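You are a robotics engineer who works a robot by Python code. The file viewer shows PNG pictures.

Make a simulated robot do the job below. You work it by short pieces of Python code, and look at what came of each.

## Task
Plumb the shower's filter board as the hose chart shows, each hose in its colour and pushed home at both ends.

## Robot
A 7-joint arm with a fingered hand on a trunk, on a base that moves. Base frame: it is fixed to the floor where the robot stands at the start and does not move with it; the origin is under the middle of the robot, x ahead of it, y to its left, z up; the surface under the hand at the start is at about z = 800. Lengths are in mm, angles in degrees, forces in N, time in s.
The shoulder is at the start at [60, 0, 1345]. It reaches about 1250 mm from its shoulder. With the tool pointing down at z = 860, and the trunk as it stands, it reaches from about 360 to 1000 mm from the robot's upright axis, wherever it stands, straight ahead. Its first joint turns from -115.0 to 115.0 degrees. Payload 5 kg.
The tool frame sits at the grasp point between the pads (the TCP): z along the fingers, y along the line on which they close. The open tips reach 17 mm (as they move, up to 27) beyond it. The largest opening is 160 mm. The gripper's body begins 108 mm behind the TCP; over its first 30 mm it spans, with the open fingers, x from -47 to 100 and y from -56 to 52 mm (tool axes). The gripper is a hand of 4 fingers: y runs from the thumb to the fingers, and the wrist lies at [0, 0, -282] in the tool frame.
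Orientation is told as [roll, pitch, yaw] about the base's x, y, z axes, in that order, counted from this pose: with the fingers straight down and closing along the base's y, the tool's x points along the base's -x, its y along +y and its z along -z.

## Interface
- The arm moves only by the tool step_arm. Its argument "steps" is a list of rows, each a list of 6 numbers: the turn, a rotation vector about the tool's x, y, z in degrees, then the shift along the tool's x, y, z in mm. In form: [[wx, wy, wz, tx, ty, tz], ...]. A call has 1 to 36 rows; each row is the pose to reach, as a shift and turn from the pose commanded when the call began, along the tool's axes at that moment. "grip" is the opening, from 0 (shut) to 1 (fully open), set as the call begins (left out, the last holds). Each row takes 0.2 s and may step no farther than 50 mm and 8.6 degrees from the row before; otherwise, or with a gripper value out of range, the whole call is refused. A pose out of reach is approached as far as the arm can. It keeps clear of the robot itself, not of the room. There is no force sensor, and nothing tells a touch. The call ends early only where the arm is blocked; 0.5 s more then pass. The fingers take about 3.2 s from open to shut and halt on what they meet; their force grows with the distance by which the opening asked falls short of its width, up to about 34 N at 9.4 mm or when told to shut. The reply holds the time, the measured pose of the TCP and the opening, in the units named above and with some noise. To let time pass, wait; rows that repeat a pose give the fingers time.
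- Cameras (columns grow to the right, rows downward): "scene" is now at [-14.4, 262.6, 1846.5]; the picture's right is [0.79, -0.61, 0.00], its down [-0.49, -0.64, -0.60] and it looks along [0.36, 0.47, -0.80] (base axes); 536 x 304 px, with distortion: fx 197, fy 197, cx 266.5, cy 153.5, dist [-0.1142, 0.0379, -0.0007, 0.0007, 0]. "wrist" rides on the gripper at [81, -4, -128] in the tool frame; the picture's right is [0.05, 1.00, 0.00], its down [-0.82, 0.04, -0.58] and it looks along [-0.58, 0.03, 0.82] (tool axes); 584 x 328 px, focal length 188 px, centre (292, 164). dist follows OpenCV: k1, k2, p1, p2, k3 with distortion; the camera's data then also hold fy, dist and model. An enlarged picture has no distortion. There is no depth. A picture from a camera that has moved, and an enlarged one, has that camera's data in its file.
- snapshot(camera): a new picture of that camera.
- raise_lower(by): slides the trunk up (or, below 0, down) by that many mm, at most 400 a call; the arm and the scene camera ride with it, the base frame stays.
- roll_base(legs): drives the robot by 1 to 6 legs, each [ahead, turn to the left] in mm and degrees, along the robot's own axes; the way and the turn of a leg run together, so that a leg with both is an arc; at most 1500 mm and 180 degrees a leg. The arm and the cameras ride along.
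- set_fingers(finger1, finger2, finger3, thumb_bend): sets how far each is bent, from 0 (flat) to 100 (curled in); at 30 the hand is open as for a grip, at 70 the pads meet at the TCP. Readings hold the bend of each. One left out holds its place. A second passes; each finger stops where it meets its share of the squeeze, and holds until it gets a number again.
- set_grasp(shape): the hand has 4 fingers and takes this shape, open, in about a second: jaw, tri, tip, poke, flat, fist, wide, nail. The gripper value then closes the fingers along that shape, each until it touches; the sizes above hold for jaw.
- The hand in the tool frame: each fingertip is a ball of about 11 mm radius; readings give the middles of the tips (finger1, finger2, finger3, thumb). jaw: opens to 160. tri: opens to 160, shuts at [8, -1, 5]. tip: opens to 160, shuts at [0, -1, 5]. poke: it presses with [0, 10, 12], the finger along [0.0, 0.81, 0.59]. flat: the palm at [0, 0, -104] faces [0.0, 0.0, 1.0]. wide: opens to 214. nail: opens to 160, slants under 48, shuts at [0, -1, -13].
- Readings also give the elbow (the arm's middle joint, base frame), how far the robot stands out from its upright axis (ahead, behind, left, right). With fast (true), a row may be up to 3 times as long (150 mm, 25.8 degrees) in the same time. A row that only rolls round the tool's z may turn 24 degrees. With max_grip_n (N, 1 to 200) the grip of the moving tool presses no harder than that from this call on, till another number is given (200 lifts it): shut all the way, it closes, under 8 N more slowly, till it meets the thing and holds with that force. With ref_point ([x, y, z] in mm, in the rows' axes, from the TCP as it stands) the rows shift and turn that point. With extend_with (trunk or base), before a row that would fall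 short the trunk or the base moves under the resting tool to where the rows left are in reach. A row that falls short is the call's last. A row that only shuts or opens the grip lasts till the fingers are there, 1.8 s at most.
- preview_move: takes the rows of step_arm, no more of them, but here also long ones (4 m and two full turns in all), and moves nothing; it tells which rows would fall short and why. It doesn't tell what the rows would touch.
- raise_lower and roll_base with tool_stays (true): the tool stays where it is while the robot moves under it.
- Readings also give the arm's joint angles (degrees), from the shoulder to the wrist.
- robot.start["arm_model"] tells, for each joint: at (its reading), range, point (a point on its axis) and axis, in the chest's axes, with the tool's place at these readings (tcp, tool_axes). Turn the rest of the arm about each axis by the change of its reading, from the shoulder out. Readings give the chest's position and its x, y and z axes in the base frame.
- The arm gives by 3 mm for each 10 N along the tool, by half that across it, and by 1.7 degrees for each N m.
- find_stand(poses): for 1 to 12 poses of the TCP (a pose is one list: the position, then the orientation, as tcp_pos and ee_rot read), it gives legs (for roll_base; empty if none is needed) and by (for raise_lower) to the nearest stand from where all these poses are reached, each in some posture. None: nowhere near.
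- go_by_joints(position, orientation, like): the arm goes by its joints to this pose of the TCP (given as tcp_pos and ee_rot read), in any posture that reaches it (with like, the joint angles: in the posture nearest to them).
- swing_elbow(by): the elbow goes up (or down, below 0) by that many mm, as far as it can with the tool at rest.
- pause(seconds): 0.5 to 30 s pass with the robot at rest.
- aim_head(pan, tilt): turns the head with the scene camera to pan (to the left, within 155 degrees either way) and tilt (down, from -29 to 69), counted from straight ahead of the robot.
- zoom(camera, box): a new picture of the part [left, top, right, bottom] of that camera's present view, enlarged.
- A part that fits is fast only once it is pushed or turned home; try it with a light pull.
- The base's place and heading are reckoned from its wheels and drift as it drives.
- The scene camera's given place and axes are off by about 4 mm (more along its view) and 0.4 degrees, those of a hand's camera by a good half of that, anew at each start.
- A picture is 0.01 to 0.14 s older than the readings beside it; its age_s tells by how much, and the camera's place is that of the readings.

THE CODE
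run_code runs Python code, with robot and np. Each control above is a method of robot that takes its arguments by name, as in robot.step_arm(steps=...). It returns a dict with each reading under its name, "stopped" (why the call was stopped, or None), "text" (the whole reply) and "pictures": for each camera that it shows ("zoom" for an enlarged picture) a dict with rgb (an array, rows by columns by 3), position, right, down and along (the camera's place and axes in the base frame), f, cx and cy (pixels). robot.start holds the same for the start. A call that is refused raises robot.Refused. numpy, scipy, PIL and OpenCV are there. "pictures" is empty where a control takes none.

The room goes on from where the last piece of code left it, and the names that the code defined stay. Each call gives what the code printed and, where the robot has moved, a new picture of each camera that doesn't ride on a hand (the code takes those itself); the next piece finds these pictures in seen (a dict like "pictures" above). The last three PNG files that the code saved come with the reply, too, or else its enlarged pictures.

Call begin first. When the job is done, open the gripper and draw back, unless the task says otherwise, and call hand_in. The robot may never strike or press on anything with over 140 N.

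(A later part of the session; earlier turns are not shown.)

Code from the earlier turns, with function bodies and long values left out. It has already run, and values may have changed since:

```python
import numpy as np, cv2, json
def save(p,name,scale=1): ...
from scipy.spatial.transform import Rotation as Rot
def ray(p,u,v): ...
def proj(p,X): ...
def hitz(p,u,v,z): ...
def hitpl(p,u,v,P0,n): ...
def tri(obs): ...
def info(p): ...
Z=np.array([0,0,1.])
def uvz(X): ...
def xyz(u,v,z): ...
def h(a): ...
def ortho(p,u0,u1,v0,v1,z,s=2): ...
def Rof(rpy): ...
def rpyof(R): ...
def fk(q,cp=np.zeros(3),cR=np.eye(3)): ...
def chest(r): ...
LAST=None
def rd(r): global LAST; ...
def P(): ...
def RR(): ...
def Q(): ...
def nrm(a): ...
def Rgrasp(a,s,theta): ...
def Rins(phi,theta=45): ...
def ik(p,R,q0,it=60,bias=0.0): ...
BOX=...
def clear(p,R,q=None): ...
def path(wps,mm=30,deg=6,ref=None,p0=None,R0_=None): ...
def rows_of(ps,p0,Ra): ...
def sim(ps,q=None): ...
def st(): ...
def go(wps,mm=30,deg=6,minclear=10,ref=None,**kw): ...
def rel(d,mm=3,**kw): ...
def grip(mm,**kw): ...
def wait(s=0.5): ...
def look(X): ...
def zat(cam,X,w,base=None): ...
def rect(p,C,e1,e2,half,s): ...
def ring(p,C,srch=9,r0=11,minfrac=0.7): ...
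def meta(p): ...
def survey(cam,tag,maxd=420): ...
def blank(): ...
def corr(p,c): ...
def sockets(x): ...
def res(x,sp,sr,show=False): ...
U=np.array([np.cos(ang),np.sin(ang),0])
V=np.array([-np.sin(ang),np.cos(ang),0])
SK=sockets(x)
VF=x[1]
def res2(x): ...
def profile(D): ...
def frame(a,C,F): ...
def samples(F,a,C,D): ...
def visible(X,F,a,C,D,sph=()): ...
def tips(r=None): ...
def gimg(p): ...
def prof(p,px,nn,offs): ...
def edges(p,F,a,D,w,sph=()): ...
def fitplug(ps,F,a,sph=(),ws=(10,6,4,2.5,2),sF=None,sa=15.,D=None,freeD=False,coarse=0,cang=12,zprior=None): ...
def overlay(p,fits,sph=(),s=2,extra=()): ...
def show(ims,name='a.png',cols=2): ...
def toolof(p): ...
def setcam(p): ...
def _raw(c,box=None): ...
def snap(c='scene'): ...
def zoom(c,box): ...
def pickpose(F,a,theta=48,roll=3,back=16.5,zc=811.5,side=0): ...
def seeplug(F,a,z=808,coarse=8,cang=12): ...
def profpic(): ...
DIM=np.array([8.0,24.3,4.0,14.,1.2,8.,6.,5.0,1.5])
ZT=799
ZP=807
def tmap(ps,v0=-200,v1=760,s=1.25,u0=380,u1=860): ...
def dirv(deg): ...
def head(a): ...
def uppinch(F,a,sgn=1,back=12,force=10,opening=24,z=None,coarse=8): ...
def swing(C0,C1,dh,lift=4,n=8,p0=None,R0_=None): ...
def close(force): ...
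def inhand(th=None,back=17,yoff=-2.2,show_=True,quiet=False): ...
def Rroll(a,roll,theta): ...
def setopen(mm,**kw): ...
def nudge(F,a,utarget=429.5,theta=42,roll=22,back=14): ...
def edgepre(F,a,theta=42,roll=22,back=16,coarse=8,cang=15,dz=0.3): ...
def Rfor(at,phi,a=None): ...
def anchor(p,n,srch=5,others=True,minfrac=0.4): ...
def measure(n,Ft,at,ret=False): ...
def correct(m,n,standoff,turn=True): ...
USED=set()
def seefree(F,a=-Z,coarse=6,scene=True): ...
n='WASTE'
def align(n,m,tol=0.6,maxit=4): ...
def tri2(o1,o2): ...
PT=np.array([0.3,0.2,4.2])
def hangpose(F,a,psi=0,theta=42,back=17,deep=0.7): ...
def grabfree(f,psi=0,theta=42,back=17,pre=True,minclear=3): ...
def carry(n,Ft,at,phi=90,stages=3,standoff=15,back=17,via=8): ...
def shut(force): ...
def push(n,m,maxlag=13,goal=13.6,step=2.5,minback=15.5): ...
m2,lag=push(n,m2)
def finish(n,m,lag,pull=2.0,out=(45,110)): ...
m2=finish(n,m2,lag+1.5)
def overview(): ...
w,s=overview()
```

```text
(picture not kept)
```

```python
def fshut(force=8):
    rd(robot.step_arm(steps=[[0]*6],max_grip_n=force)); rd(robot.set_fingers(finger2=73,thumb_bend=73)); wait(0.7); T=np.array(LAST['fingertips']); print('gap %.1f'%(T[1,1]-T[3,1]),T.tolist()); return T[1,1]-T[3,1]
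def uppinch(F,a,sgn=1,back=12,force=6,opening=24,coarse=8,cang=15,roll=0,dz=0):
    a=nrm([a[0],a[1],0]); Rg=Rroll(sgn*a,roll,90); c=np.array(F)-back*a; c[2]=ZP
    setopen(opening,max_grip_n=force)
    go([(c+Z*110,Rg),(c+Z*48,Rg)],mm=35,deg=7)
    f,p,w,sph=seeplug(F,a,z=ZP,coarse=coarse,cang=cang); print('plug',uvz(f['F']),'head %.1f pitch %.1f'%(head(f['a']),np.degrees(np.arcsin(f['a'][2]))),f['n'],f['inl'])
    im=overlay(p,[f],sph,s=1)
    if f['inl']<0.7*f['n'] or f['n']<50: show([im,w]); raise Exception('bad fit')
    o,d=p['position'],f['F']-p['position']; Fz=o+d*(ZP-o[2])/d[2]
    a=nrm(f['a']*[1,1,0]); Rg=Rroll(sgn*a,roll,90); c=Fz-back*a; c[2]=ZT+19-5+dz; c=c-Rg@np.array([0,0,5.])
    go([(c+Z*15,Rg)],minclear=-5); snap('wrist')
    go([(c,Rg)],mm=4,minclear=-15); w=snap('wrist'); st()
    fshut(force); w=snap('wrist')
    return [im,zat('wrist',P()+RR()@np.array([0,0,9]),98,w)]
ims=uppinch(xyz(408,290,ZP),dirv(205),back=11); show(ims)
```

```text
plug [407.25 290.3  806.99] head -157.5 pitch -2.9 93 78
uvz [416.43 294.43 818.84] q [ -8.7  35.9   4.6 134.  -14.6  10.5 -62. ] elbow [ 327.66  206.9  1547.2 ] open 25.3 stop None t 666.6
gap 30.9 [[30.0, 125.5, -15.2], [-0.1, 9.0, 4.2], [-30.8, 125.6, -14.7], [0.5, -21.9, 3.8]]
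at 670 s; pictures: scene, a.png
```

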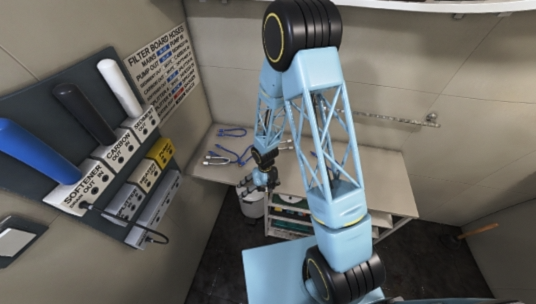

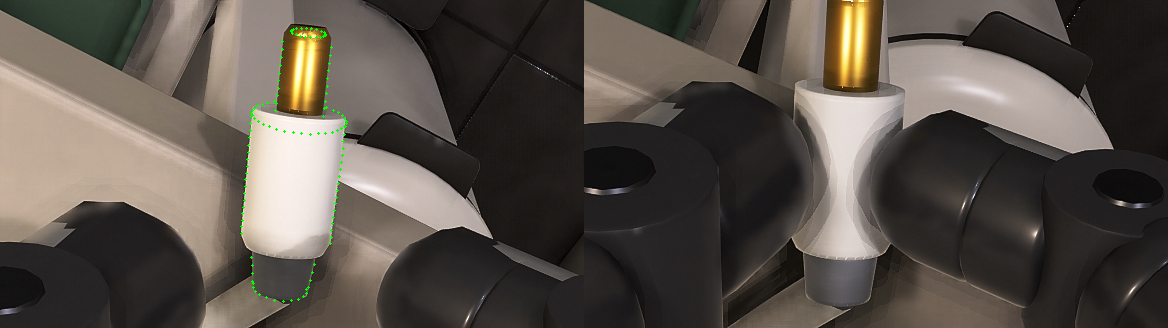

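```python
setopen(40); rel(35*Z,mm=10)
Rg=Rgrasp(-U,Z,90)
go([(xyz(405,292,850),Rg)],minclear=-15); snap('wrist')
# thumb centre 32 mm to -V of TCP, finger 30 mm to +V
go([(xyz(405,292,806),Rg)],mm=6,minclear=-15); w1=snap('wrist')
go([(xyz(407,332,808),Rg)],mm=4,minclear=-15); w2=snap('wrist')
go([(xyz(407,325,870),Rg)],mm=10,minclear=-15); w3=snap('wrist'); st()
show([w1,w2,w3,zat('scene',xyz(450,320,800),90)])
```

```text
uvz [407.85 325.65 871.41] q [-15.9  29.6   0.9 133.   -1.7  17.4 -47.2] elbow [ 271.02  205.11 1577.6 ] open 38.8 stop None t 684.2
at 684 s; pictures: scene, a.png
```

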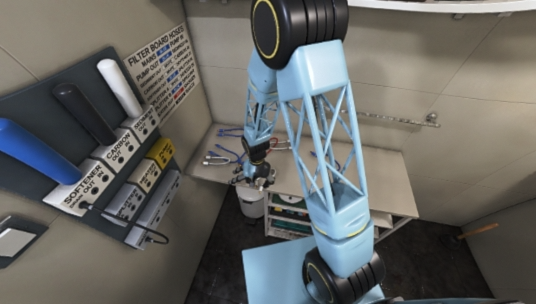

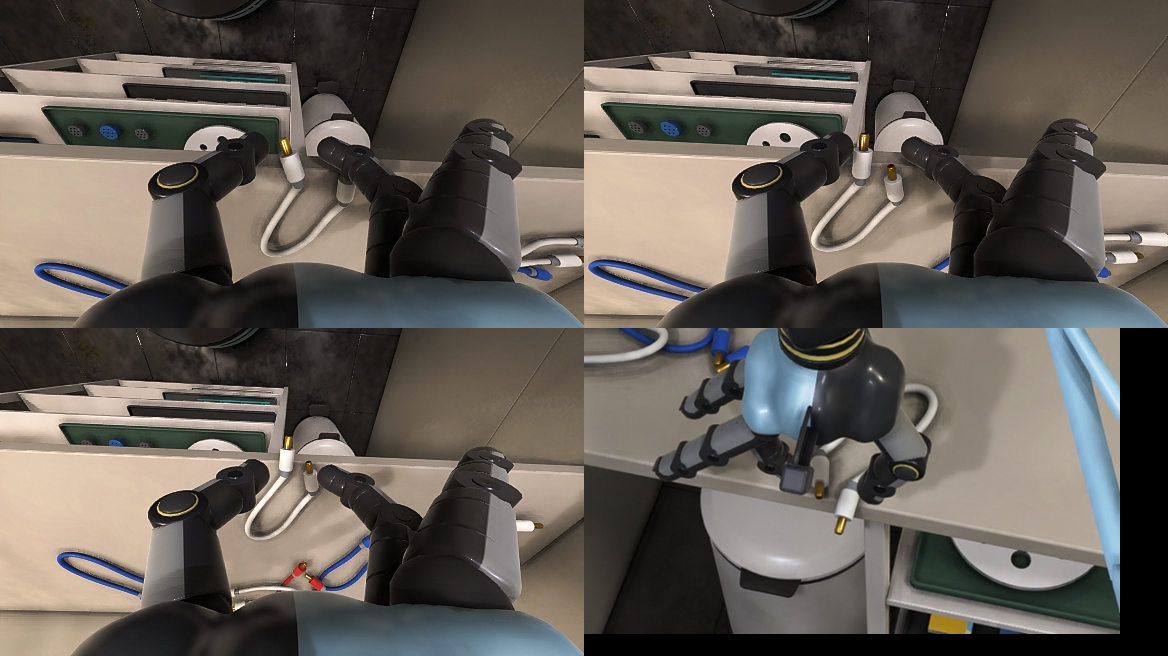

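```python
lib8='''
def digits(opening):
    h_=opening/2; S=[]
    th=[(-(h_+12.6),4.0,12.4),(-(h_+17),-6,12.5),(-(h_+25),-21,16),(-(h_+35),-38,14),(-(h_+48),-56,20),(-50,-85,18)]
    fi=[(h_+10.6,6.2,10.5),(h_+20,-4,10.5),(h_+30,-14,14),(h_+37,-34,11),(h_+44.5,-54.5,15)]
    for y,z,r in th+fi: S.append((0,y,z,r))
    for x_ in(-6,6): S+= [(x_,-(h_+16.3),17.3,1.6),(x_*0.9,h_+8.6,17.6,1.6)]
    for x_ in(-30,30): S+=[(x_,125,-15,12),(x_,100,-35,14),(x_,70,-62,14)]
    S.append((0,0,-135,58)); return np.array(S,float)
def boxd(X,b):
    lo=np.array(b[0::2]);hi=np.array(b[1::2]); o=np.maximum(lo-X,X-hi); return np.where(o.max(1)>0,np.linalg.norm(np.maximum(o,0),axis=1),o.max(1))
def hclear(p,R,opening,caps=(),boxes=('table',)):
    S=digits(opening); X=p+S[:,:3]@R.T; d=np.min([boxd(uvz(X),BOX[b]) for b in boxes],0)-S[:,3]; dc=np.full(len(S),99.)
    for A,B,r in caps:
        t=np.clip((X-A)@(B-A)/((B-A)@(B-A)),0,1); dc=np.minimum(dc,np.linalg.norm(X-A-t[:,None]*(B-A),axis=1)-r-S[:,3])
    return d.min(),int(d.argmin()),dc.min(),int(dc.argmin())
def plugcaps(f): return [(f['F']-4*f['a'],f['F']-20*f['a'],8),(f['F']+11*f['a'],f['F']-32*f['a'],4.5)]
def rollpose(F,a,roll,theta=42,back=16,deep=0):
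    R=Rroll(a,roll,theta); s=R[:,0]*np.cos(np.radians(theta))-R[:,2]*np.sin(np.radians(theta)); return F-back*a-deep*s-R@PT,R,s
def rollscan(f,caps=(),theta=42,back=16,rolls=range(-40,41,5)):
    out=[]
    for ro in rolls:
        p,R,s=rollpose(f['F'],f['a'],ro,theta,back); c1=hclear(p,R,14,caps); c2=hclear(p,R,22,caps)
        out.append((ro,min(c1[0],c2[0]),min(c1[2],c2[2]),c1[1] if c1[0]<c2[0] else c2[1],c2[3]))
    print(' '.join('%d:(%.1f,%.1f;%d,%d)'%o for o in out if o[1]>-5)); return out
def see2(F,a,coarse=8,cang=12,scene=True,alts=(0,)):
    w=snap('wrist'); sph=tips(); pw=zat('wrist',F-8*a,98,w); ps=[pw]+([zat('scene',F-8*a,90)] if scene else []); best=None
    for al in alts:
        a1=nrm(a*np.cos(np.radians(al))-nrm(Z-a*a[2])*np.sin(np.radians(al))) if al else a
        f=fitplug(ps,F+20*(a1-a),a1,sph,coarse=coarse,cang=cang,sF=6)
        if best is None or f['inl']>best['inl']: best=f
    f=best; print('plug',uvz(f['F']),'head %.1f pitch %.1f'%(head(f['a']),np.degrees(np.arcsin(f['a'][2]))),f['inl'],f['n'])
    return f,[overlay(p,[f],sph,s=1) for p in ps]
'''
exec(lib8)
F1=hitz(w3,287,451-328,ZP-6); F2=hitz(w3,309,474-328,ZP); print(uvz(F1),uvz(F2))
f1,ims=see2(F1,dirv(180),alts=(0,15,30)); f2,ims2=see2(F2,dirv(190)); show(ims+ims2)
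rollscan(f1,plugcaps(f2));
```

```text
[413.91 318.95 801.  ] [439.67 346.38 807.  ]
plug [409.7  319.56 805.35] head 176.6 pitch -12.7 117 134
plug [436.65 346.94 807.91] head -166.7 pitch -0.5 119 128
0:(-4.0,-10.6;15,6) 5:(-4.5,-10.5;0,6)
at 684 s; pictures: a.png
```

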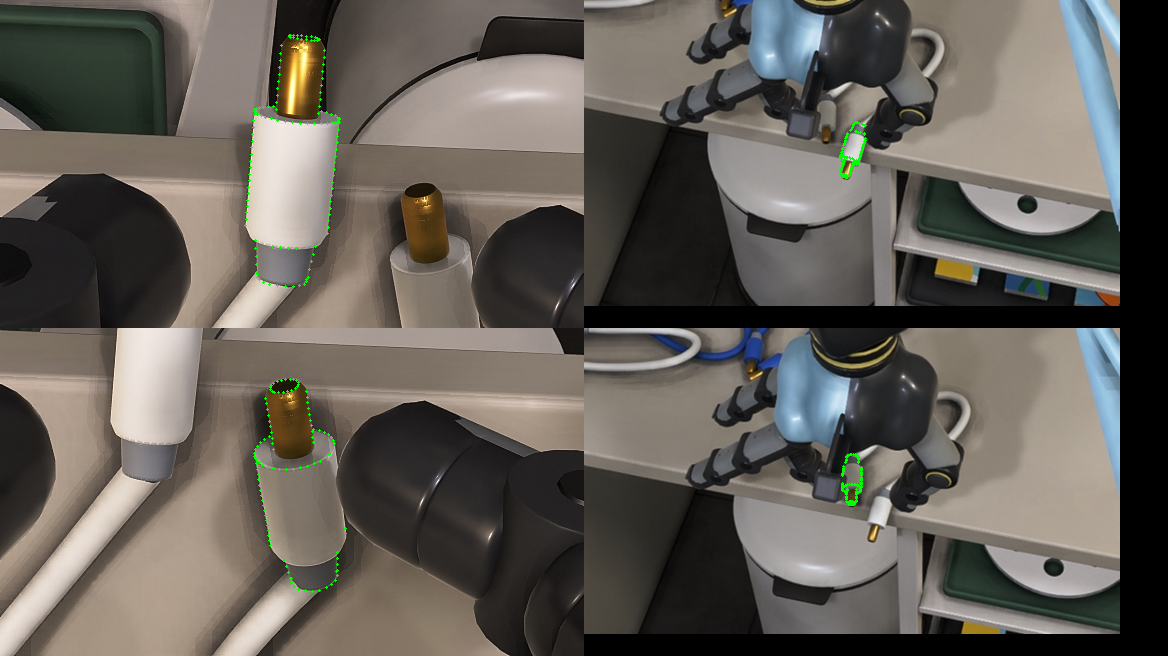

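```python
setopen(20,max_grip_n=6)
pg,Rg,s_=rollpose(f1['F'],f1['a'],0,theta=75,back=-8.5); print(hclear(pg,Rg,20,plugcaps(f2)))
go([(pg+Z*30,Rg)],minclear=-15); snap('wrist'); go([(pg,Rg)],mm=5,minclear=-15); snap('wrist')
fshut(6); p1=zat('wrist',P()+RR()@PT,98)
at=RR().T@f1['a']; Ft=RR().T@(f1['F']-P())
wps=[]
for (u,v,z,hd,ro) in [(409,322,812,176,10),(414,350,813,150,20),(420,400,812,125,22),(421,450,811,118,22)]:
    R=Rroll(dirv(hd),ro,75); wps.append((xyz(u,v,z)-R@Ft,R)); print(hclear(*wps[-1],8))
go(wps,mm=8,deg=4,minclear=-15); w=snap('wrist'); print(LAST['fingertips'])
show([p1,w,zat('scene',xyz(450,400,800),90)])
```

```text
(np.float64(10.445665821235366), 15, np.float64(8.07325474375208), 7)
gap 31.3 [[30.5, 125.1, -15.6], [0.2, 16.7, 5.7], [-29.9, 123.3, -12.2], [0.3, -14.6, 3.3]]
(np.float64(14.172464830077951), 0, np.float64(99.0), 0)
(np.float64(7.0351327533877015), 12, np.float64(99.0), 0)
(np.float64(2.489681409168861), 12, np.float64(99.0), 0)
(np.float64(1.489681409168861), 12, np.float64(99.0), 0)
[[30.5, 125.1, -15.6], [0.2, 14.7, 4.8], [-30.0, 122.2, -12.1], [0.0, -12.8, 3.1]]
at 698 s; pictures: scene, a.png
```

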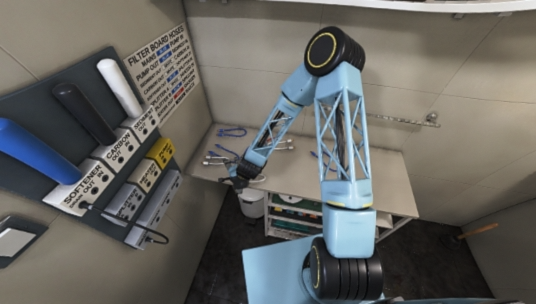

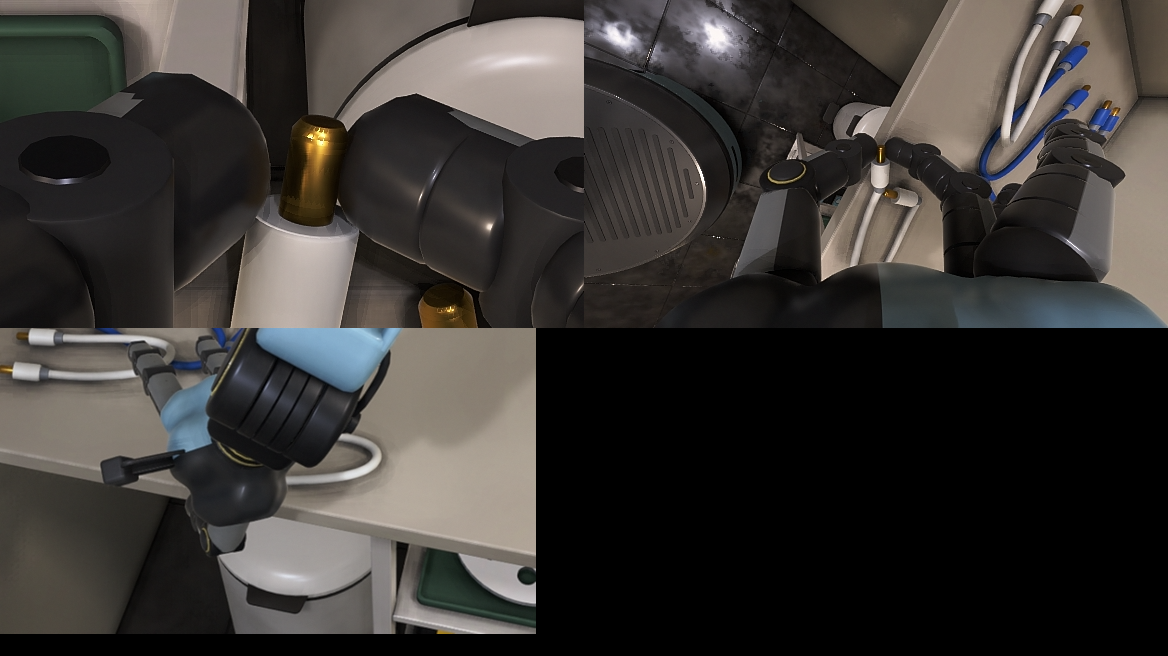

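```python
rel(-3*Z); setopen(24); rel(35*Z,mm=8)
F=xyz(421,450,ZP); a=dirv(118); pg,Rg,s_=rollpose(F,a,22)
go([(pg+s_*45,Rg)]); st()
f1,ims=see2(F,a,coarse=10,alts=(0,15)); w=snap('wrist'); show(ims+[w]); rollscan(f1);
```

```text
uvz [412.78 422.89 849.3 ] q [ 50.   70.3  56.1 133.9   3.9  -4.3 -37.8] elbow [ 500.15 -153.2  1313.9 ] open 23.5 stop None t 702.9
plug [424.54 449.29 807.24] head 121.9 pitch -0.6 180 182
10:(-3.6,99.0;12,0) 15:(-2.8,99.0;0,0) 20:(-3.7,99.0;0,0) 25:(-4.4,99.0;0,0)
at 703 s; pictures: scene, a.png
```

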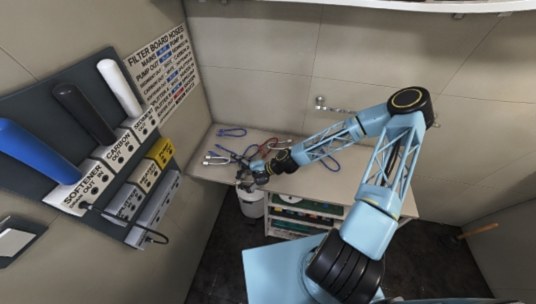

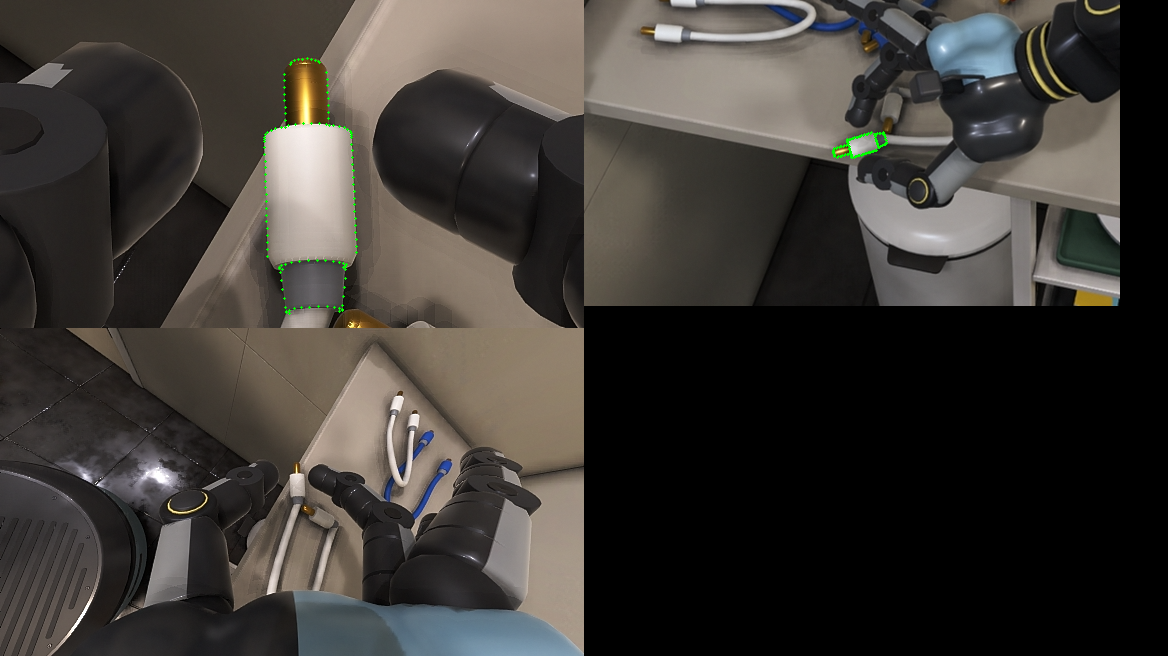

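```python
def edgeset(f,theta=42,roll=22,back=16.5,thumbu=412.3):
    a=nrm(f['a']*[1,1,0]); y0=np.cross(a,Z); F=f['F'].copy(); F[2]=ZP+0.3
    pg,Rg,s_=rollpose(F,a,roll,theta,back); d=max(0,((pg+Rg@np.array([0,-19.5,4]))@U-thumbu)/(y0@U)); print('shift',d)
    op=24+2*min(d,4); setopen(op,max_grip_n=8); d0=min(d,4)
    p0=pg-y0*d0; go([(p0+s_*22,Rg)],minclear=-20); snap('wrist'); go([(p0,Rg)],mm=4,minclear=-20)
    if d>0.5:
        setopen(21); go([(pg-y0*(d+1),Rg)],mm=3,minclear=-20)
    return see2(F-y0*d,a,coarse=6)
def report(f,back=16.5):
    Ft=RR().T@(f['F']-P()); at=RR().T@f['a']; d=(PT-Ft)@at
    print('theta %.1f yaw %.1f back %.1f off'%(np.degrees(np.arctan2(at[0],at[2])),np.degrees(np.arcsin(at[1])),-d),Ft+d*at-PT,'hand clear',hclear(P(),RR(),14)[:2])
f1,ims=edgeset(f1); report(f1); show(ims)
```

```text
shift 6.654668856042135
plug [420.55 445.96 807.38] head 121.5 pitch -0.5 129 137
theta 41.3 yaw 0.0 back 16.1 off [-0.68  3.23  0.6 ] hand clear (np.float64(0.06099671195695455), 12)
at 710 s; pictures: scene, a.png
```

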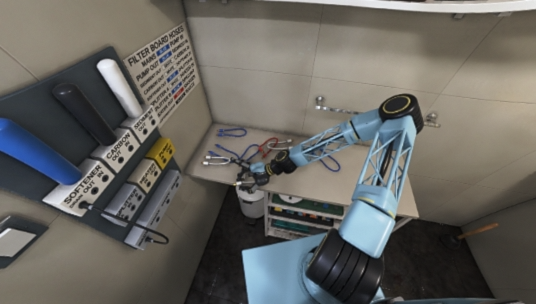

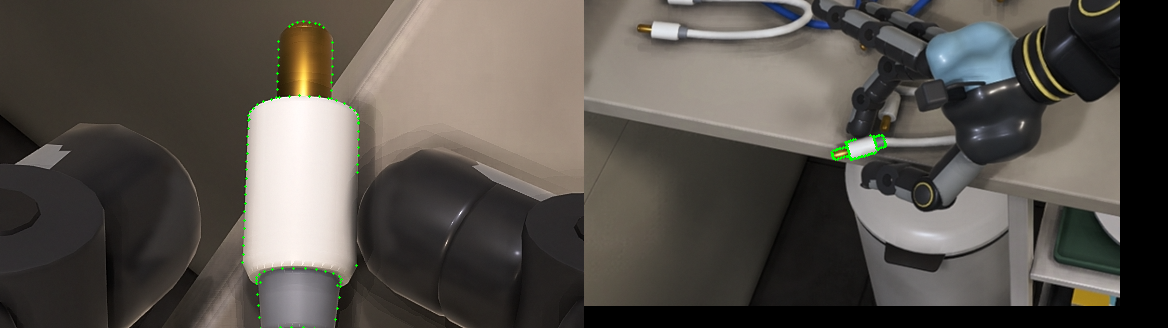

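```python
def liftroll(v=None,u=500,hd=110,th=42):
    a=dirv(hd); v=P()@V if v is None else v
    go([(xyz(450,v,850),Rroll(a,15,th)),(xyz(u-10,v,925),Rroll(a,-20,th)),(xyz(u,v,990),Rroll(a,-65,th)),(xyz(u,v,1080),Rroll(a,-88,th))],mm=25,deg=7,minclear=-15)
fshut(12); rel(6*Z,mm=3); Ft,at,im0=inhand([42],back=16,yoff=0); print(LAST['fingertips'])
d=(PT-Ft)@at; off=Ft+d*at-PT
if np.hypot(off[0],off[2])<3:
    liftroll(); Ft,at,im1=inhand([42,50],back=16,yoff=0); print(LAST['fingertips']); st()
    show([im0,im1,zat('scene',P()-Z*70,110),snap('wrist')])
else: show([im0])
```

```text
gap 35.1 [[30.1, 125.1, -14.9], [0.2, 21.5, 6.9], [-29.2, 124.7, -15.4], [0.5, -13.6, 4.6]]
inhand F [10.22  4.54 17.43] theta 40.6 yaw -1.8 back 16.4 off [-0.72  4.84  0.82] 63 56 t 713.9
[[30.1, 125.1, -14.9], [0.2, 21.5, 6.9], [-29.2, 124.7, -15.4], [0.5, -13.6, 4.6]]
inhand F [10.18  4.75 17.56] theta 41.1 yaw -1.8 back 16.4 off [-0.91  5.05  1.  ] 68 62 t 718.9
[[30.1, 125.1, -14.9], [0.2, 21.5, 6.9], [-29.2, 124.7, -15.4], [-0.1, -13.5, 4.8]]
uvz [ 499.24  428.35 1082.01] q [26.7 60.7 37.3 88.5 36.4 95.5 45.3] elbow [ 507.32   30.5  1380.1 ] open 128.0 stop None t 718.9
at 721 s; pictures: scene, a.png
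```

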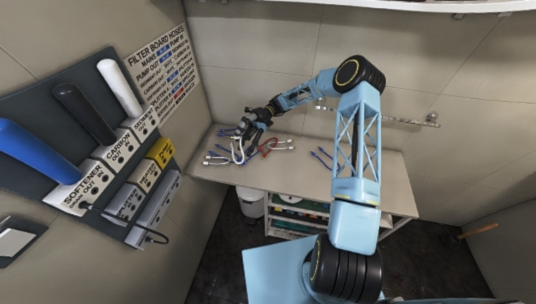

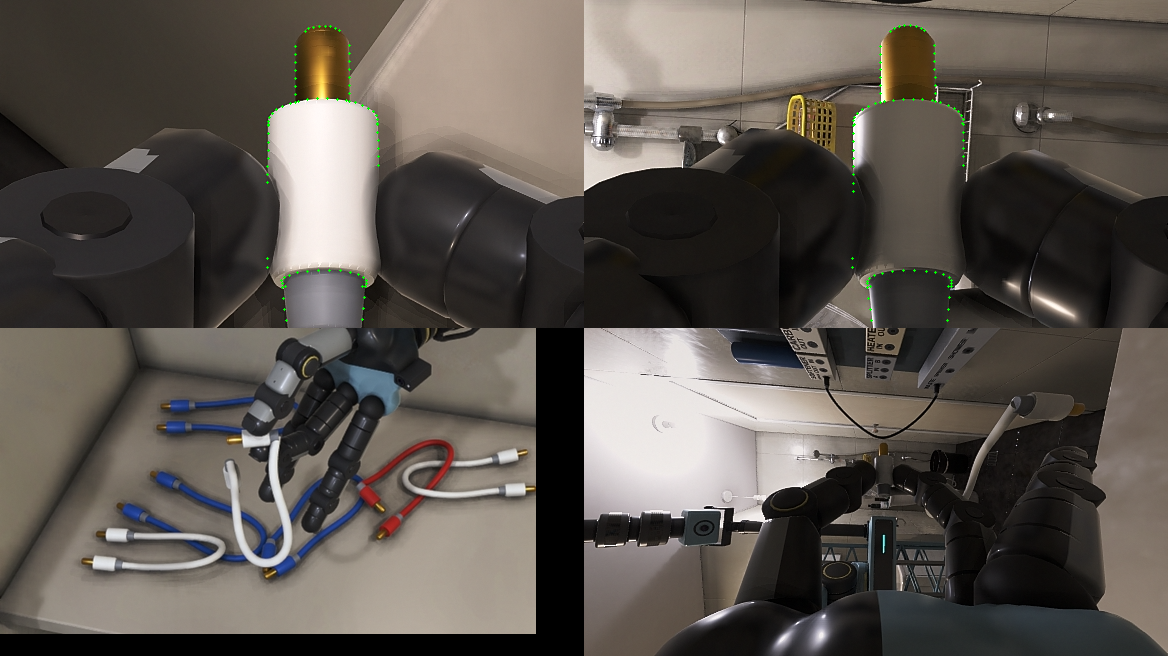

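```python
n='SPL_A'; Rg=Rfor(at,78); tipt=Ft+at*14
wps=[(xyz(380,500,1100),Rg),(SK[n]-V*100+U*70-Rg@tipt,Rg),(SK[n]-V*45-Rg@tipt,Rg)]
go(wps,mm=15,deg=5,minclear=5); st(); look(SK[n]+120*U); wait(1)
w=snap('wrist'); show([w,zat('scene',SK[n]-Z*50-V*60,110)])
```

```text
uvz [  66.87  620.2  1055.1 ] q [ 11.5  57.4  58.8 137.1 108.7  35.5 -19. ] elbow [ 470.34  152.83 1414.3 ] open 128.0 stop None t 727.9
at 731 s; pictures: scene, a.png
```

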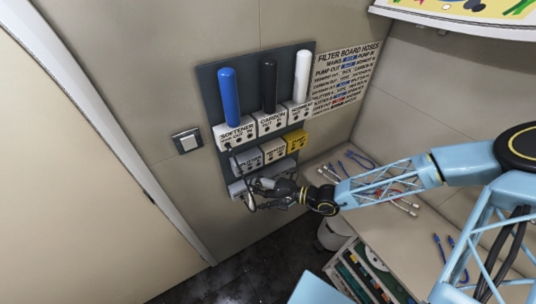

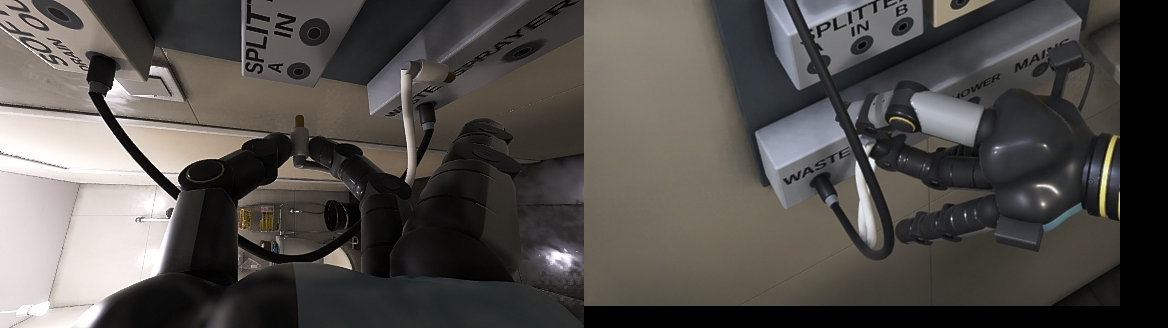

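```python
def look(X,off=0,toff=0):
    cp,cR=chest(LAST); d=cR.T@(np.array(X)-cp)-np.array([-60,205,540])
    r=robot.aim_head(pan=float(np.degrees(np.arctan2(d[1],d[0]))+off),tilt=float(np.clip(np.degrees(np.arctan2(-d[2],np.hypot(d[0],d[1])))+toff,-29,69))); rd(r)
look(SK[n],50,-5)
go([(SK[n]-V*15-Rg@tipt,Rg)],mm=6,minclear=0); wait(1)
Ft,at,im=inhand([42],back=16,yoff=4)
m=measure(n,Ft,at); show(m['ims']+[snap('wrist')])
```

```text
inhand F [ 9.64  4.85 19.11] theta 41.4 yaw -1.8 back 17.2 off [-2.03  5.2   2.01] 61 60 t 737.4
tip err u,v,z [ -1.15 -15.31   0.64] tilt u -0.2 z -0.2 inl 79 84 Ft [10.06  4.75 18.06] th 40.7 | ([-0.1, 0.2, 0.8], [('SPL_A', 72)]) ([-0.9, -1.0, -1.1], [('SPL_A', 72), ('SPL_IN', 72), ('SPL_B', 72)])
at 738 s; pictures: scene, a.png
```

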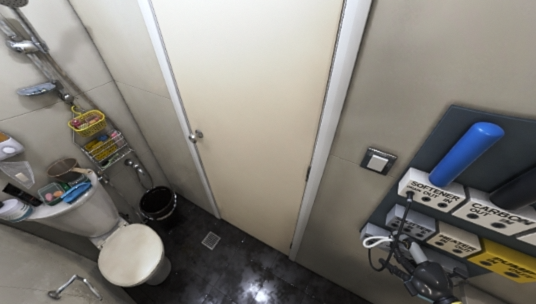

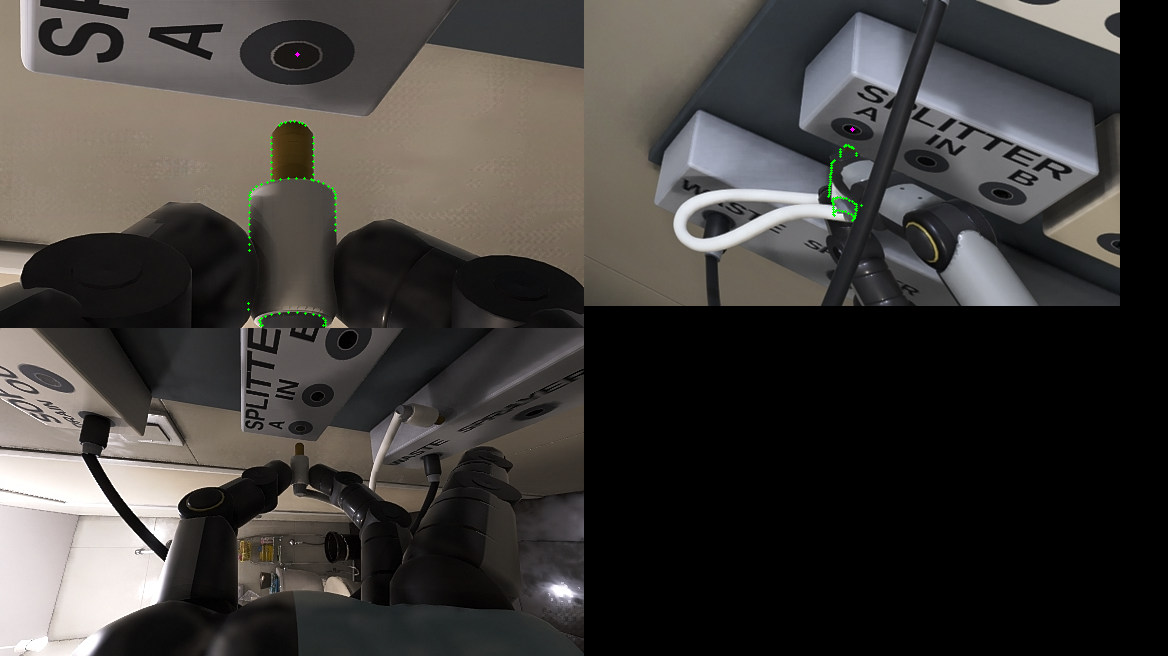

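```python
def hard():
    rd(robot.step_arm(steps=[[0]*6],max_grip_n=200)); rd(robot.set_fingers(finger2=80,thumb_bend=80)); T=np.array(LAST['fingertips']); print('hard gap %.1f'%(T[1,1]-T[3,1]),T.tolist())
def start(n,m,depth=5.5):
    m=align(n,m); ims=m['ims']
    rel(V*(-m['e'][1]+depth)-m['e'][0]*U-m['e'][2]*Z,mm=1.5); m2=measure(n,m['Ft'],m['at'])
    if m2['e'][1]<2.5 or m2['f']['inl']<0.7*m2['f']['n'] or m2['f']['n']<35: show(ims+m2['ims']); raise Exception('not started')
    return m2,ims
m2,ims=start(n,m)
hard(); m2=measure(n,m2['Ft'],m2['at'])
m2,lag=push(n,m2); show(ims+m2['ims'])
```

```text
tip err u,v,z [-1.   -4.13 -0.57] tilt u -0.8 z -0.2 inl 69 75 Ft [10.04  4.76 17.89] th 40.1 | ([-0.2, -0.4, 0.0], [('SPL_A', 71)]) ([-1.0, -1.0, -1.1], [('SPL_A', 60), ('SPL_IN', 55), ('SPL_B', 68)])
tip err u,v,z [ 0.86 -3.9   0.52] tilt u -0.3 z 0.1 inl 80 90 Ft [10.08  4.77 17.98] th 40.6 | ([-0.4, -0.4, 0.5], [('SPL_A', 67)]) ([-1.0, -1.0, -1.1], [('SPL_A', 58), ('SPL_IN', 55), ('SPL_B', 60)])
tip err u,v,z [-0.19 -3.51 -0.78] tilt u -1.4 z -0.4 inl 85 93 Ft [10.06  4.76 17.65] th 39.4 | ([-0.1, -0.1, 0.1], [('SPL_A', 71)]) ([-1.0, -1.0, -1.2], [('SPL_A', 59), ('SPL_IN', 59), ('SPL_B', 63)])
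tip err u,v,z [ 0.09 -3.14 -0.27] tilt u -1.7 z -0.5 inl 85 93 Ft [10.35  4.73 16.96] th 39.2 | ([-0.2, -0.1, 0.4], [('SPL_A', 69)]) ([-1.0, -1.0, -1.1], [('SPL_A', 58), ('SPL_IN', 53), ('SPL_B', 61)])
tip err u,v,z [-0.64  3.72 -0.07] tilt u -3.0 z -0.6 inl 78 87 Ft [ 9.68  4.85 17.36] th 37.8 | ([-0.3, -0.6, 0.1], [('SPL_A', 62)]) ([-1.0, -1.1, -1.2], [('SPL_A', 36), ('SPL_IN', 29), ('SPL_B', 49)])
hard gap 31.0 [[30.1, 125.1, -14.9], [0.1, 26.4, 8.0], [-29.2, 124.7, -15.4], [-0.5, -4.6, -0.2]]
tip err u,v,z [-0.02  4.42 -0.15] tilt u -2.4 z -0.9 inl 49 54 Ft [10.29  4.78 16.61] th 38.3 | ([0.1, 0.4, 0.4], [('SPL_A', 62)]) ([-1.0, -1.0, -1.1], [('SPL_A', 61), ('SPL_IN', 37), ('SPL_B', 49)])
tip err u,v,z [ 0.11  5.7  -0.94] tilt u -3.2 z -0.3 inl 52 55 Ft [10.05  5.19 16.85] th 37.8 | ([-0.4, -1.2, -0.7], [('SPL_A', 63)]) ([-0.9, -1.0, -1.1], [('SPL_A', 60), ('SPL_IN', 32), ('SPL_B', 47)])
   cmd 2.5 lag -0.4 pinch-face 22.9
tip err u,v,z [-0.49  5.98 -0.76] tilt u -3.9 z 0.1 inl 36 41 Ft [ 9.7   5.21 16.57] th 37.2 | ([-0.2, -0.4, 0.0], [('SPL_A', 64)]) ([-1.0, -0.9, -1.1], [('SPL_A', 60), ('SPL_B', 47)])
   cmd 5.0 lag 2.2 pinch-face 22.9
tip err u,v,z [-1.35  6.91 -1.2 ] tilt u -5.6 z -2.0 inl 44 46 Ft [ 9.15  5.18 16.54] th 35.1 | ([-0.2, 0.0, 0.7], [('SPL_A', 63)]) ([-1.0, -1.0, -1.1], [('SPL_A', 59), ('SPL_B', 55)])
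   cmd 7.5 lag 3.8 pinch-face 22.0
tip err u,v,z [-1.23  8.29 -1.26] tilt u -3.7 z -2.1 inl 33 34 Ft [ 9.9   5.41 15.61] th 37.0 | ([0.0, -0.2, -0.3], [('SPL_A', 63)]) ([-1.0, -1.0, -1.2], [('SPL_A', 58), ('SPL_B', 52)])
   cmd 10.0 lag 4.5 pinch-face 20.2
tip err u,v,z [-1.34  9.16 -0.83] tilt u -3.5 z -1.3 inl 38 39 Ft [10.07  5.11 15.32] th 37.3 | ([-0.3, -0.3, 0.5], [('SPL_A', 62)]) ([-1.0, -1.0, -1.1], [('SPL_A', 55), ('SPL_B', 47)])
   cmd 12.5 lag 6.0 pinch-face 19.2
tip err u,v,z [-1.27 10.4  -0.83] tilt u -2.5 z -2.0 inl 38 39 Ft [ 9.95  5.04 16.21] th 38.2 | ([-0.3, -0.6, 0.0], [('SPL_A', 62)]) ([-1.0, -1.0, -1.1], [('SPL_A', 55), ('SPL_B', 52)])
   cmd 15.0 lag 7.4 pinch-face 18.2
tip err u,v,z [-2.43 11.83 -0.78] tilt u -4.8 z -1.9 inl 33 34 Ft [10.12  5.29 16.17] th 36.0 | ([-0.0, 0.0, 0.1], [('SPL_A', 63)]) ([-0.9, -1.0, -1.1], [('SPL_A', 55), ('SPL_B', 50)])
   cmd 17.5 lag 9.2 pinch-face 17.4
tip err u,v,z [-4.17 12.03 -1.09] tilt u -6.7 z -3.8 inl 28 35 Ft [ 8.96  5.07 15.8 ] th 33.7 | ([-0.4, -0.4, 0.6], [('SPL_A', 62)]) ([-1.1, -1.0, -1.1], [('SPL_A', 59), ('SPL_B', 49)])
   cmd 20.0 lag 9.9 pinch-face 15.7
tip err u,v,z [-4.99 12.24 -0.71] tilt u -7.0 z -3.4 inl 29 31 Ft [ 8.48  4.8  14.35] th 33.5 | ([-0.3, -0.2, 0.8], [('SPL_A', 61)]) ([-1.1, -0.9, -1.1], [('SPL_A', 60), ('SPL_B', 50)])
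   cmd 22.5 lag 11.1 pinch-face 14.3
at 767 s; pictures: scene, a.png
```

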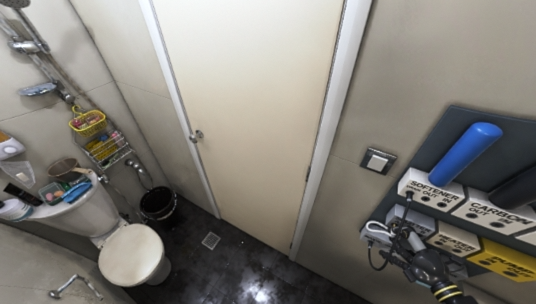

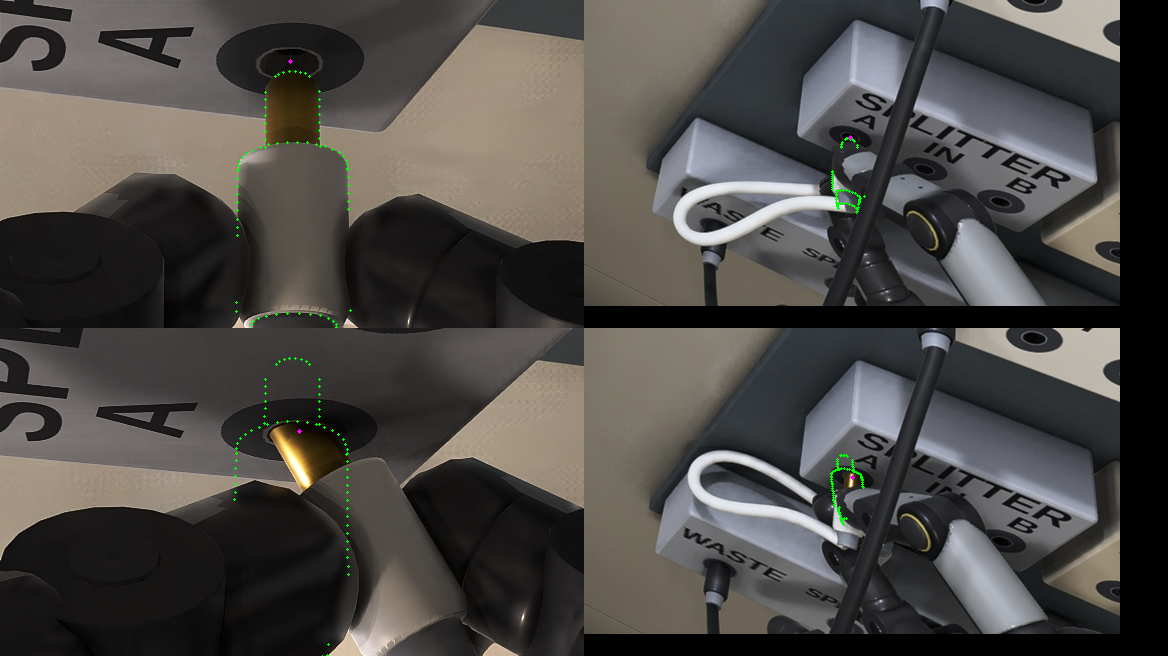

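```python
print(LAST['fingertips'],LAST['ee_rot'],rpyof(Rg))
rel(-V*14,mm=2); w=snap('wrist'); print(LAST['fingertips'],uvz(P()+RR()@PT-SK[n])); p1=zat('wrist',SK[n]-V*14,98,w); p2=zat('scene',SK[n]-V*14,90)
show([p1,p2])
```

```text
[[30.1, 125.1, -14.9], [0.3, 29.3, 8.2], [-29.2, 124.7, -15.4], [-0.2, 0.7, -8.5]] [ -80.42    7.74 -125.12] [ -80.74    7.87 -125.13]
[[30.1, 125.1, -14.9], [-0.4, 27.9, 8.9], [-29.2, 124.7, -15.4], [-0.1, -0.8, -5.5]] [ -2.74 -17.64   4.44]
at 772 s; pictures: scene, a.png
```

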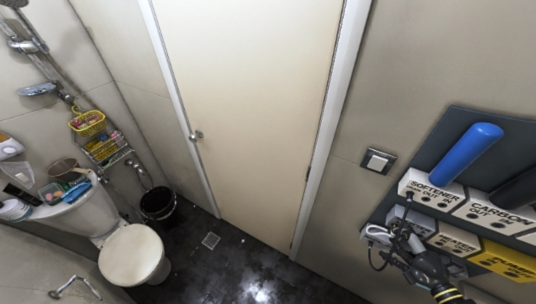

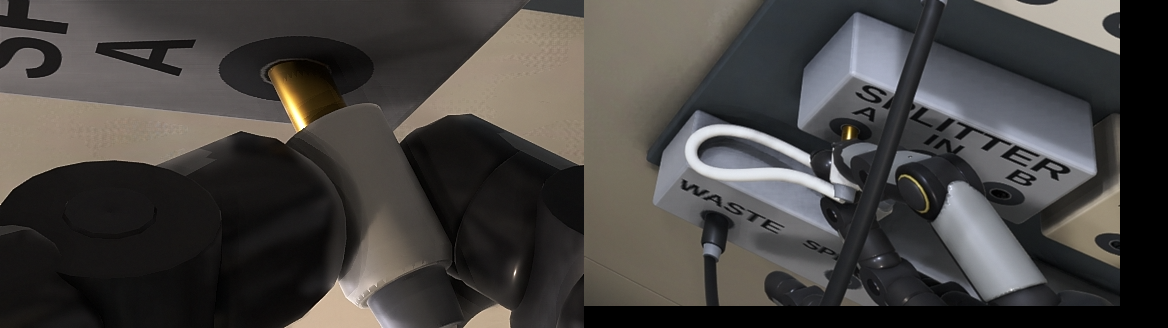

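```python
Tg,e=tri([(p1,292,72),(p2,849-584,129)]); Bg,e2=tri([(p1,400,280),(p2,845-584,183)]); print(uvz(Tg-SK[n]),e,uvz(Bg-SK[n]),e2)
ag=nrm(Tg-Bg); print(uvz(ag))
def tips(r=None):
    r=LAST if r is None else r; R=Rof(r['ee_rot']); p=np.array(r['tcp_pos']); T=np.array(r['fingertips']); out=[]
    for t,dv,rr in((T[1],[0,.7,-.7],10.3),(T[3],[0,-.45,-.89],12)):
        for l in(0,8,16,26): out.append((p+R@(t+l*np.array(dv)),rr))
    return out
a_=nrm(V*np.cos(np.radians(27))+Z*np.sin(np.radians(27))-0.0*U)
F_=SK[n]-a_*11.5
m=measure(n,RR().T@(F_-P()),RR().T@a_); m=measure(n,m['Ft'],m['at']); print(uvz(m['f']['a'])); show(m['ims'])
```

```text
[0.43 0.33 0.47] [0.6145441183117202, 0.6145441183115286] [  5.61 -30.09 -12.83] [1.4180177652466581, 1.4180177652468888]
[-0.15  0.91  0.4 ]
tip err u,v,z [0.75 1.22 0.88] tilt u 1.9 z 26.6 inl 64 69 Ft [ 5.86 11.06  8.93] th 49.2 | ([-0.4, -0.5, 0.5], [('SPL_A', 63)]) ([-0.9, -1.0, -1.1], [('SPL_A', 57), ('SPL_B', 53)])
tip err u,v,z [0.76 1.2  0.83] tilt u 2.1 z 26.6 inl 62 65 Ft [ 5.82 11.09  8.94] th 49.4 | ([-0.4, -0.5, 0.5], [('SPL_A', 63)]) ([-1.0, -1.0, -1.1], [('SPL_A', 57), ('SPL_B', 53)])
[0.04 0.88 0.46]
at 774 s; pictures: a.png
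```

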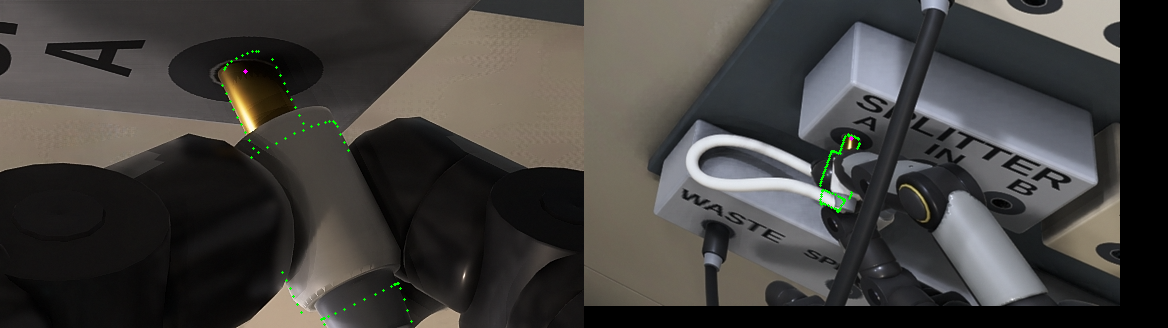

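```python
def score(p,f,sph):
    v,px,nn,g,o,K=edges(p,f['F'],f['a'],DIM,3,sph); C=np.array(p['position']); X=samples(f['F'],f['a'],C,DIM)[0]
    v&=(X@V<VF-0.5)|(X@U>415)|(X[:,2]<840)
    k=g.argmax(1); ok=(np.abs(o[k])<1.6)&(g.max(1)>0.15)
    return float((ok&v).sum()/max(v.sum(),1))
def measure(n,Ft,at,starts=((0,0,0),),scene=True):
    w=snap('wrist'); F=P()+RR()@Ft; a=RR()@at; sph=tips()
    gap=(SK[n]-F)@V; pw=zat('wrist',F+a*(gap/2-9),98 if gap<22 else 125,w); ps=zat('scene',(F+SK[n])/2,90)
    pw2,iw=anchor(pw,n); ps2,is_=anchor(ps,n); sh=pw2['position']-pw['position']; sph=[(c+sh,r) for c,r in sph]; best=None
    def tr(sts):
        nonlocal best
        for ds,du,dz in sts:
            a1=nrm(a+np.radians(du)*U+np.radians(dz)*Z); F1=F+sh+ds*a+12*(a1-a)
            f=fitplug([pw2,ps2] if scene else [pw2],F1,a1,sph,ws=(7,5,3,2),sF=3,sa=6); f['sc']=score(pw2,f,sph)
            if best is None or f['sc']>best['sc']: best=f
    tr(starts)
    if best['sc']<0.6: tr([(2.5,0,0),(-2.5,0,0),(0,0,7),(0,0,-7),(0,-7,0)])
    f=best; Ft2=RR().T@(f['F']-sh-P()); at2=RR().T@f['a']; e=uvz(f['tip']-SK[n]); aa=np.degrees(uvz(f['a']))
    print('tip',e,'tilt u %.1f z %.1f'%(aa[0],aa[2]),'sc %.2f/%.2f'%(f['sc'],score(ps2,f,sph)),'Ft',Ft2,'th %.1f'%np.degrees(np.arctan2(at2[0],at2[2])),'' if iw else 'NO-WRING','' if is_ else 'NO-SRING')
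    return dict(f=f,e=e,Ft=Ft2,at=at2,sc=f['sc'],ims=[overlay(pw2,[f],sph,s=1,extra=[SK[n]]),overlay(ps2,[f],sph,s=1,extra=[SK[n]])],ok=iw is not None and is_ is not None)
a_=nrm(xyz(-0.15,0.88,0.44)); F_=SK[n]-a_*9.5
m=measure(n,RR().T@(F_-P()),RR().T@a_,starts=[(0,0,0),(1.5,0,0),(-1.5,0,0),(0,-6,0),(0,5,0)]); show(m['ims'])
```

```text
tip [-0.62  2.61  0.76] tilt u -7.9 z 22.0 sc 0.88/0.76 Ft [ 7.44 10.24  8.87] th 37.3
at 774 s; pictures: a.png
```

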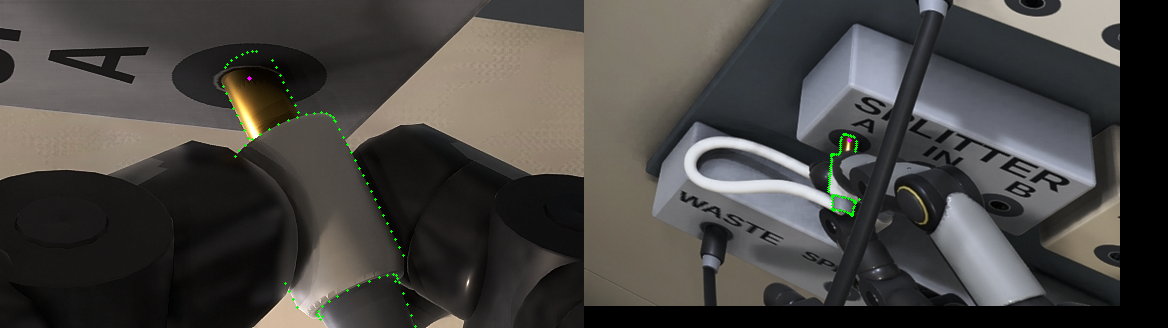

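```python
def straighten(n,m,frac=1.0):
    f=m['f']; rv=Rot.align_vectors([V],[f['a']])[0].as_rotvec()*frac; R1=Rot.from_rotvec(rv).as_matrix()@RR()
    ref=m['Ft']+m['at']*(14-max(m['e'][1],0)/2); c=P()+RR()@ref; lat=-(m['e'][0]*U+m['e'][2]*Z)*0.5*frac
    print(hclear(c+lat-R1@ref,R1,14,boxes=('row1','row2','row3','board')))
    go([(c+lat-R1@ref,R1)],mm=3,deg=2,minclear=-30,ref=ref); return measure(n,m['Ft'],m['at'])
m=straighten(n,m,0.5); ims=m['ims']; m=straighten(n,m,0.9); show(ims+m['ims'])
```

```text
(np.float64(-4.1534501914100925), 13, np.float64(99.0), 0)
tip [-0.62  2.76  0.13] tilt u -5.6 z 12.3 sc 0.87/0.85 Ft [ 7.28 10.18  8.64] th 36.0  
(np.float64(-10.363203409478592), 13, np.float64(99.0), 0)
tip [-0.01  4.17  0.18] tilt u 3.3 z 2.5 sc 0.79/0.19 Ft [ 7.88 10.13  8.48] th 40.2  NO-SRING
at 779 s; pictures: scene, a.png
```

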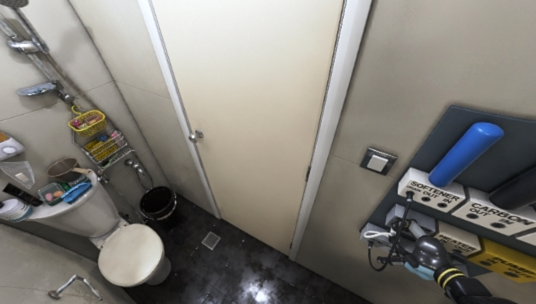

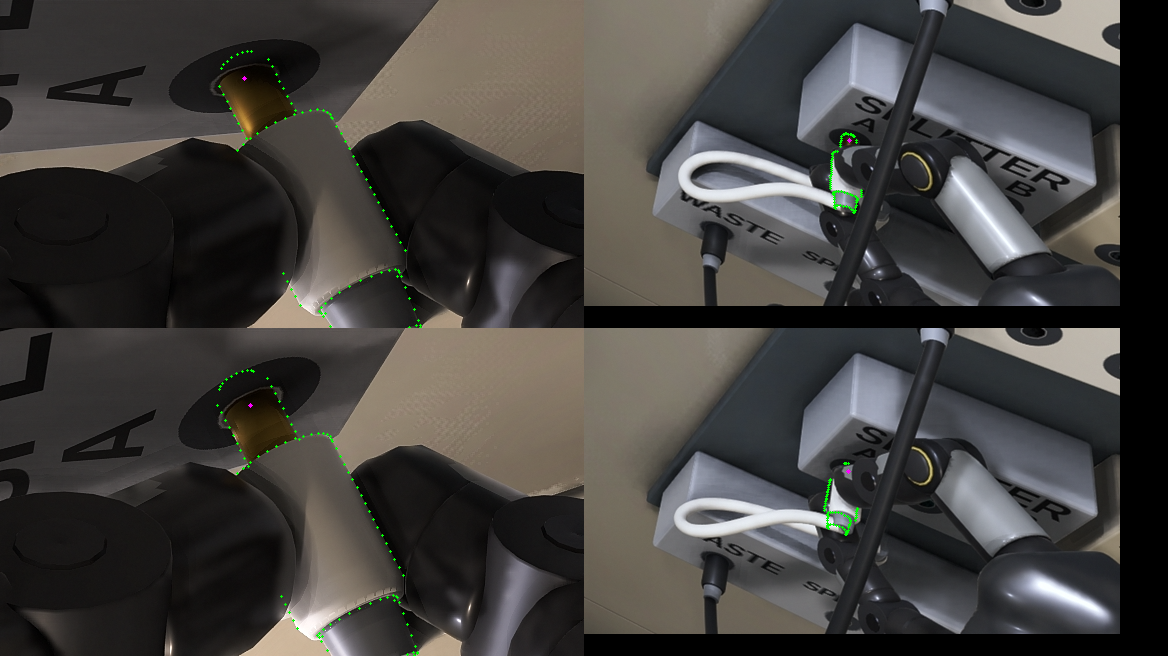

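```python
v0=P()@V; cmd=0; ims=[]
for k in range(5):
    rel(V*2,mm=1.5); cmd+=2; m=measure(n,m['Ft'],m['at'],scene=False); lag=cmd-(P()@V-v0); print('  lag %.1f'%lag,LAST['fingertips'][1::2])
    if m['e'][1]>9.5 or lag>5 or m['sc']<0.55: break
show(m['ims'])
```

```text
tip [-0.86  4.61 -0.4 ] tilt u 0.6 z 1.3 sc 0.87/0.76 Ft [ 7.17 10.49  8.92] th 37.1  
  lag 0.9 [[-0.4, 27.9, 8.9], [-0.3, -0.4, -6.3]]
tip [-0.48  6.58 -0.21] tilt u 1.6 z 1.4 sc 0.84/0.13 Ft [ 7.37 10.53  8.85] th 38.1  NO-SRING
  lag 1.1 [[-0.4, 27.9, 8.9], [-0.3, -0.4, -6.3]]
tip [-1.16  7.81 -0.37] tilt u 1.2 z 1.6 sc 0.82/0.15 Ft [ 7.25 10.73  8.53] th 37.8  NO-SRING
  lag 1.2 [[0.0, 28.8, 8.4], [0.4, -0.4, -6.6]]
tip [-0.97  8.51 -0.01] tilt u 0.9 z 1.7 sc 0.87/0.19 Ft [ 7.14 10.71  8.54] th 37.5  NO-SRING
  lag 2.5 [[0.0, 28.8, 8.4], [0.4, -0.4, -6.6]]
tip [-0.38  8.8   0.16] tilt u 0.2 z 1.5 sc 0.91/0.87 Ft [ 7.07 10.97  7.92] th 36.8  
  lag 4.3 [[0.0, 28.8, 8.4], [0.4, -0.4, -6.6]]
at 786 s; pictures: scene, a.png
```

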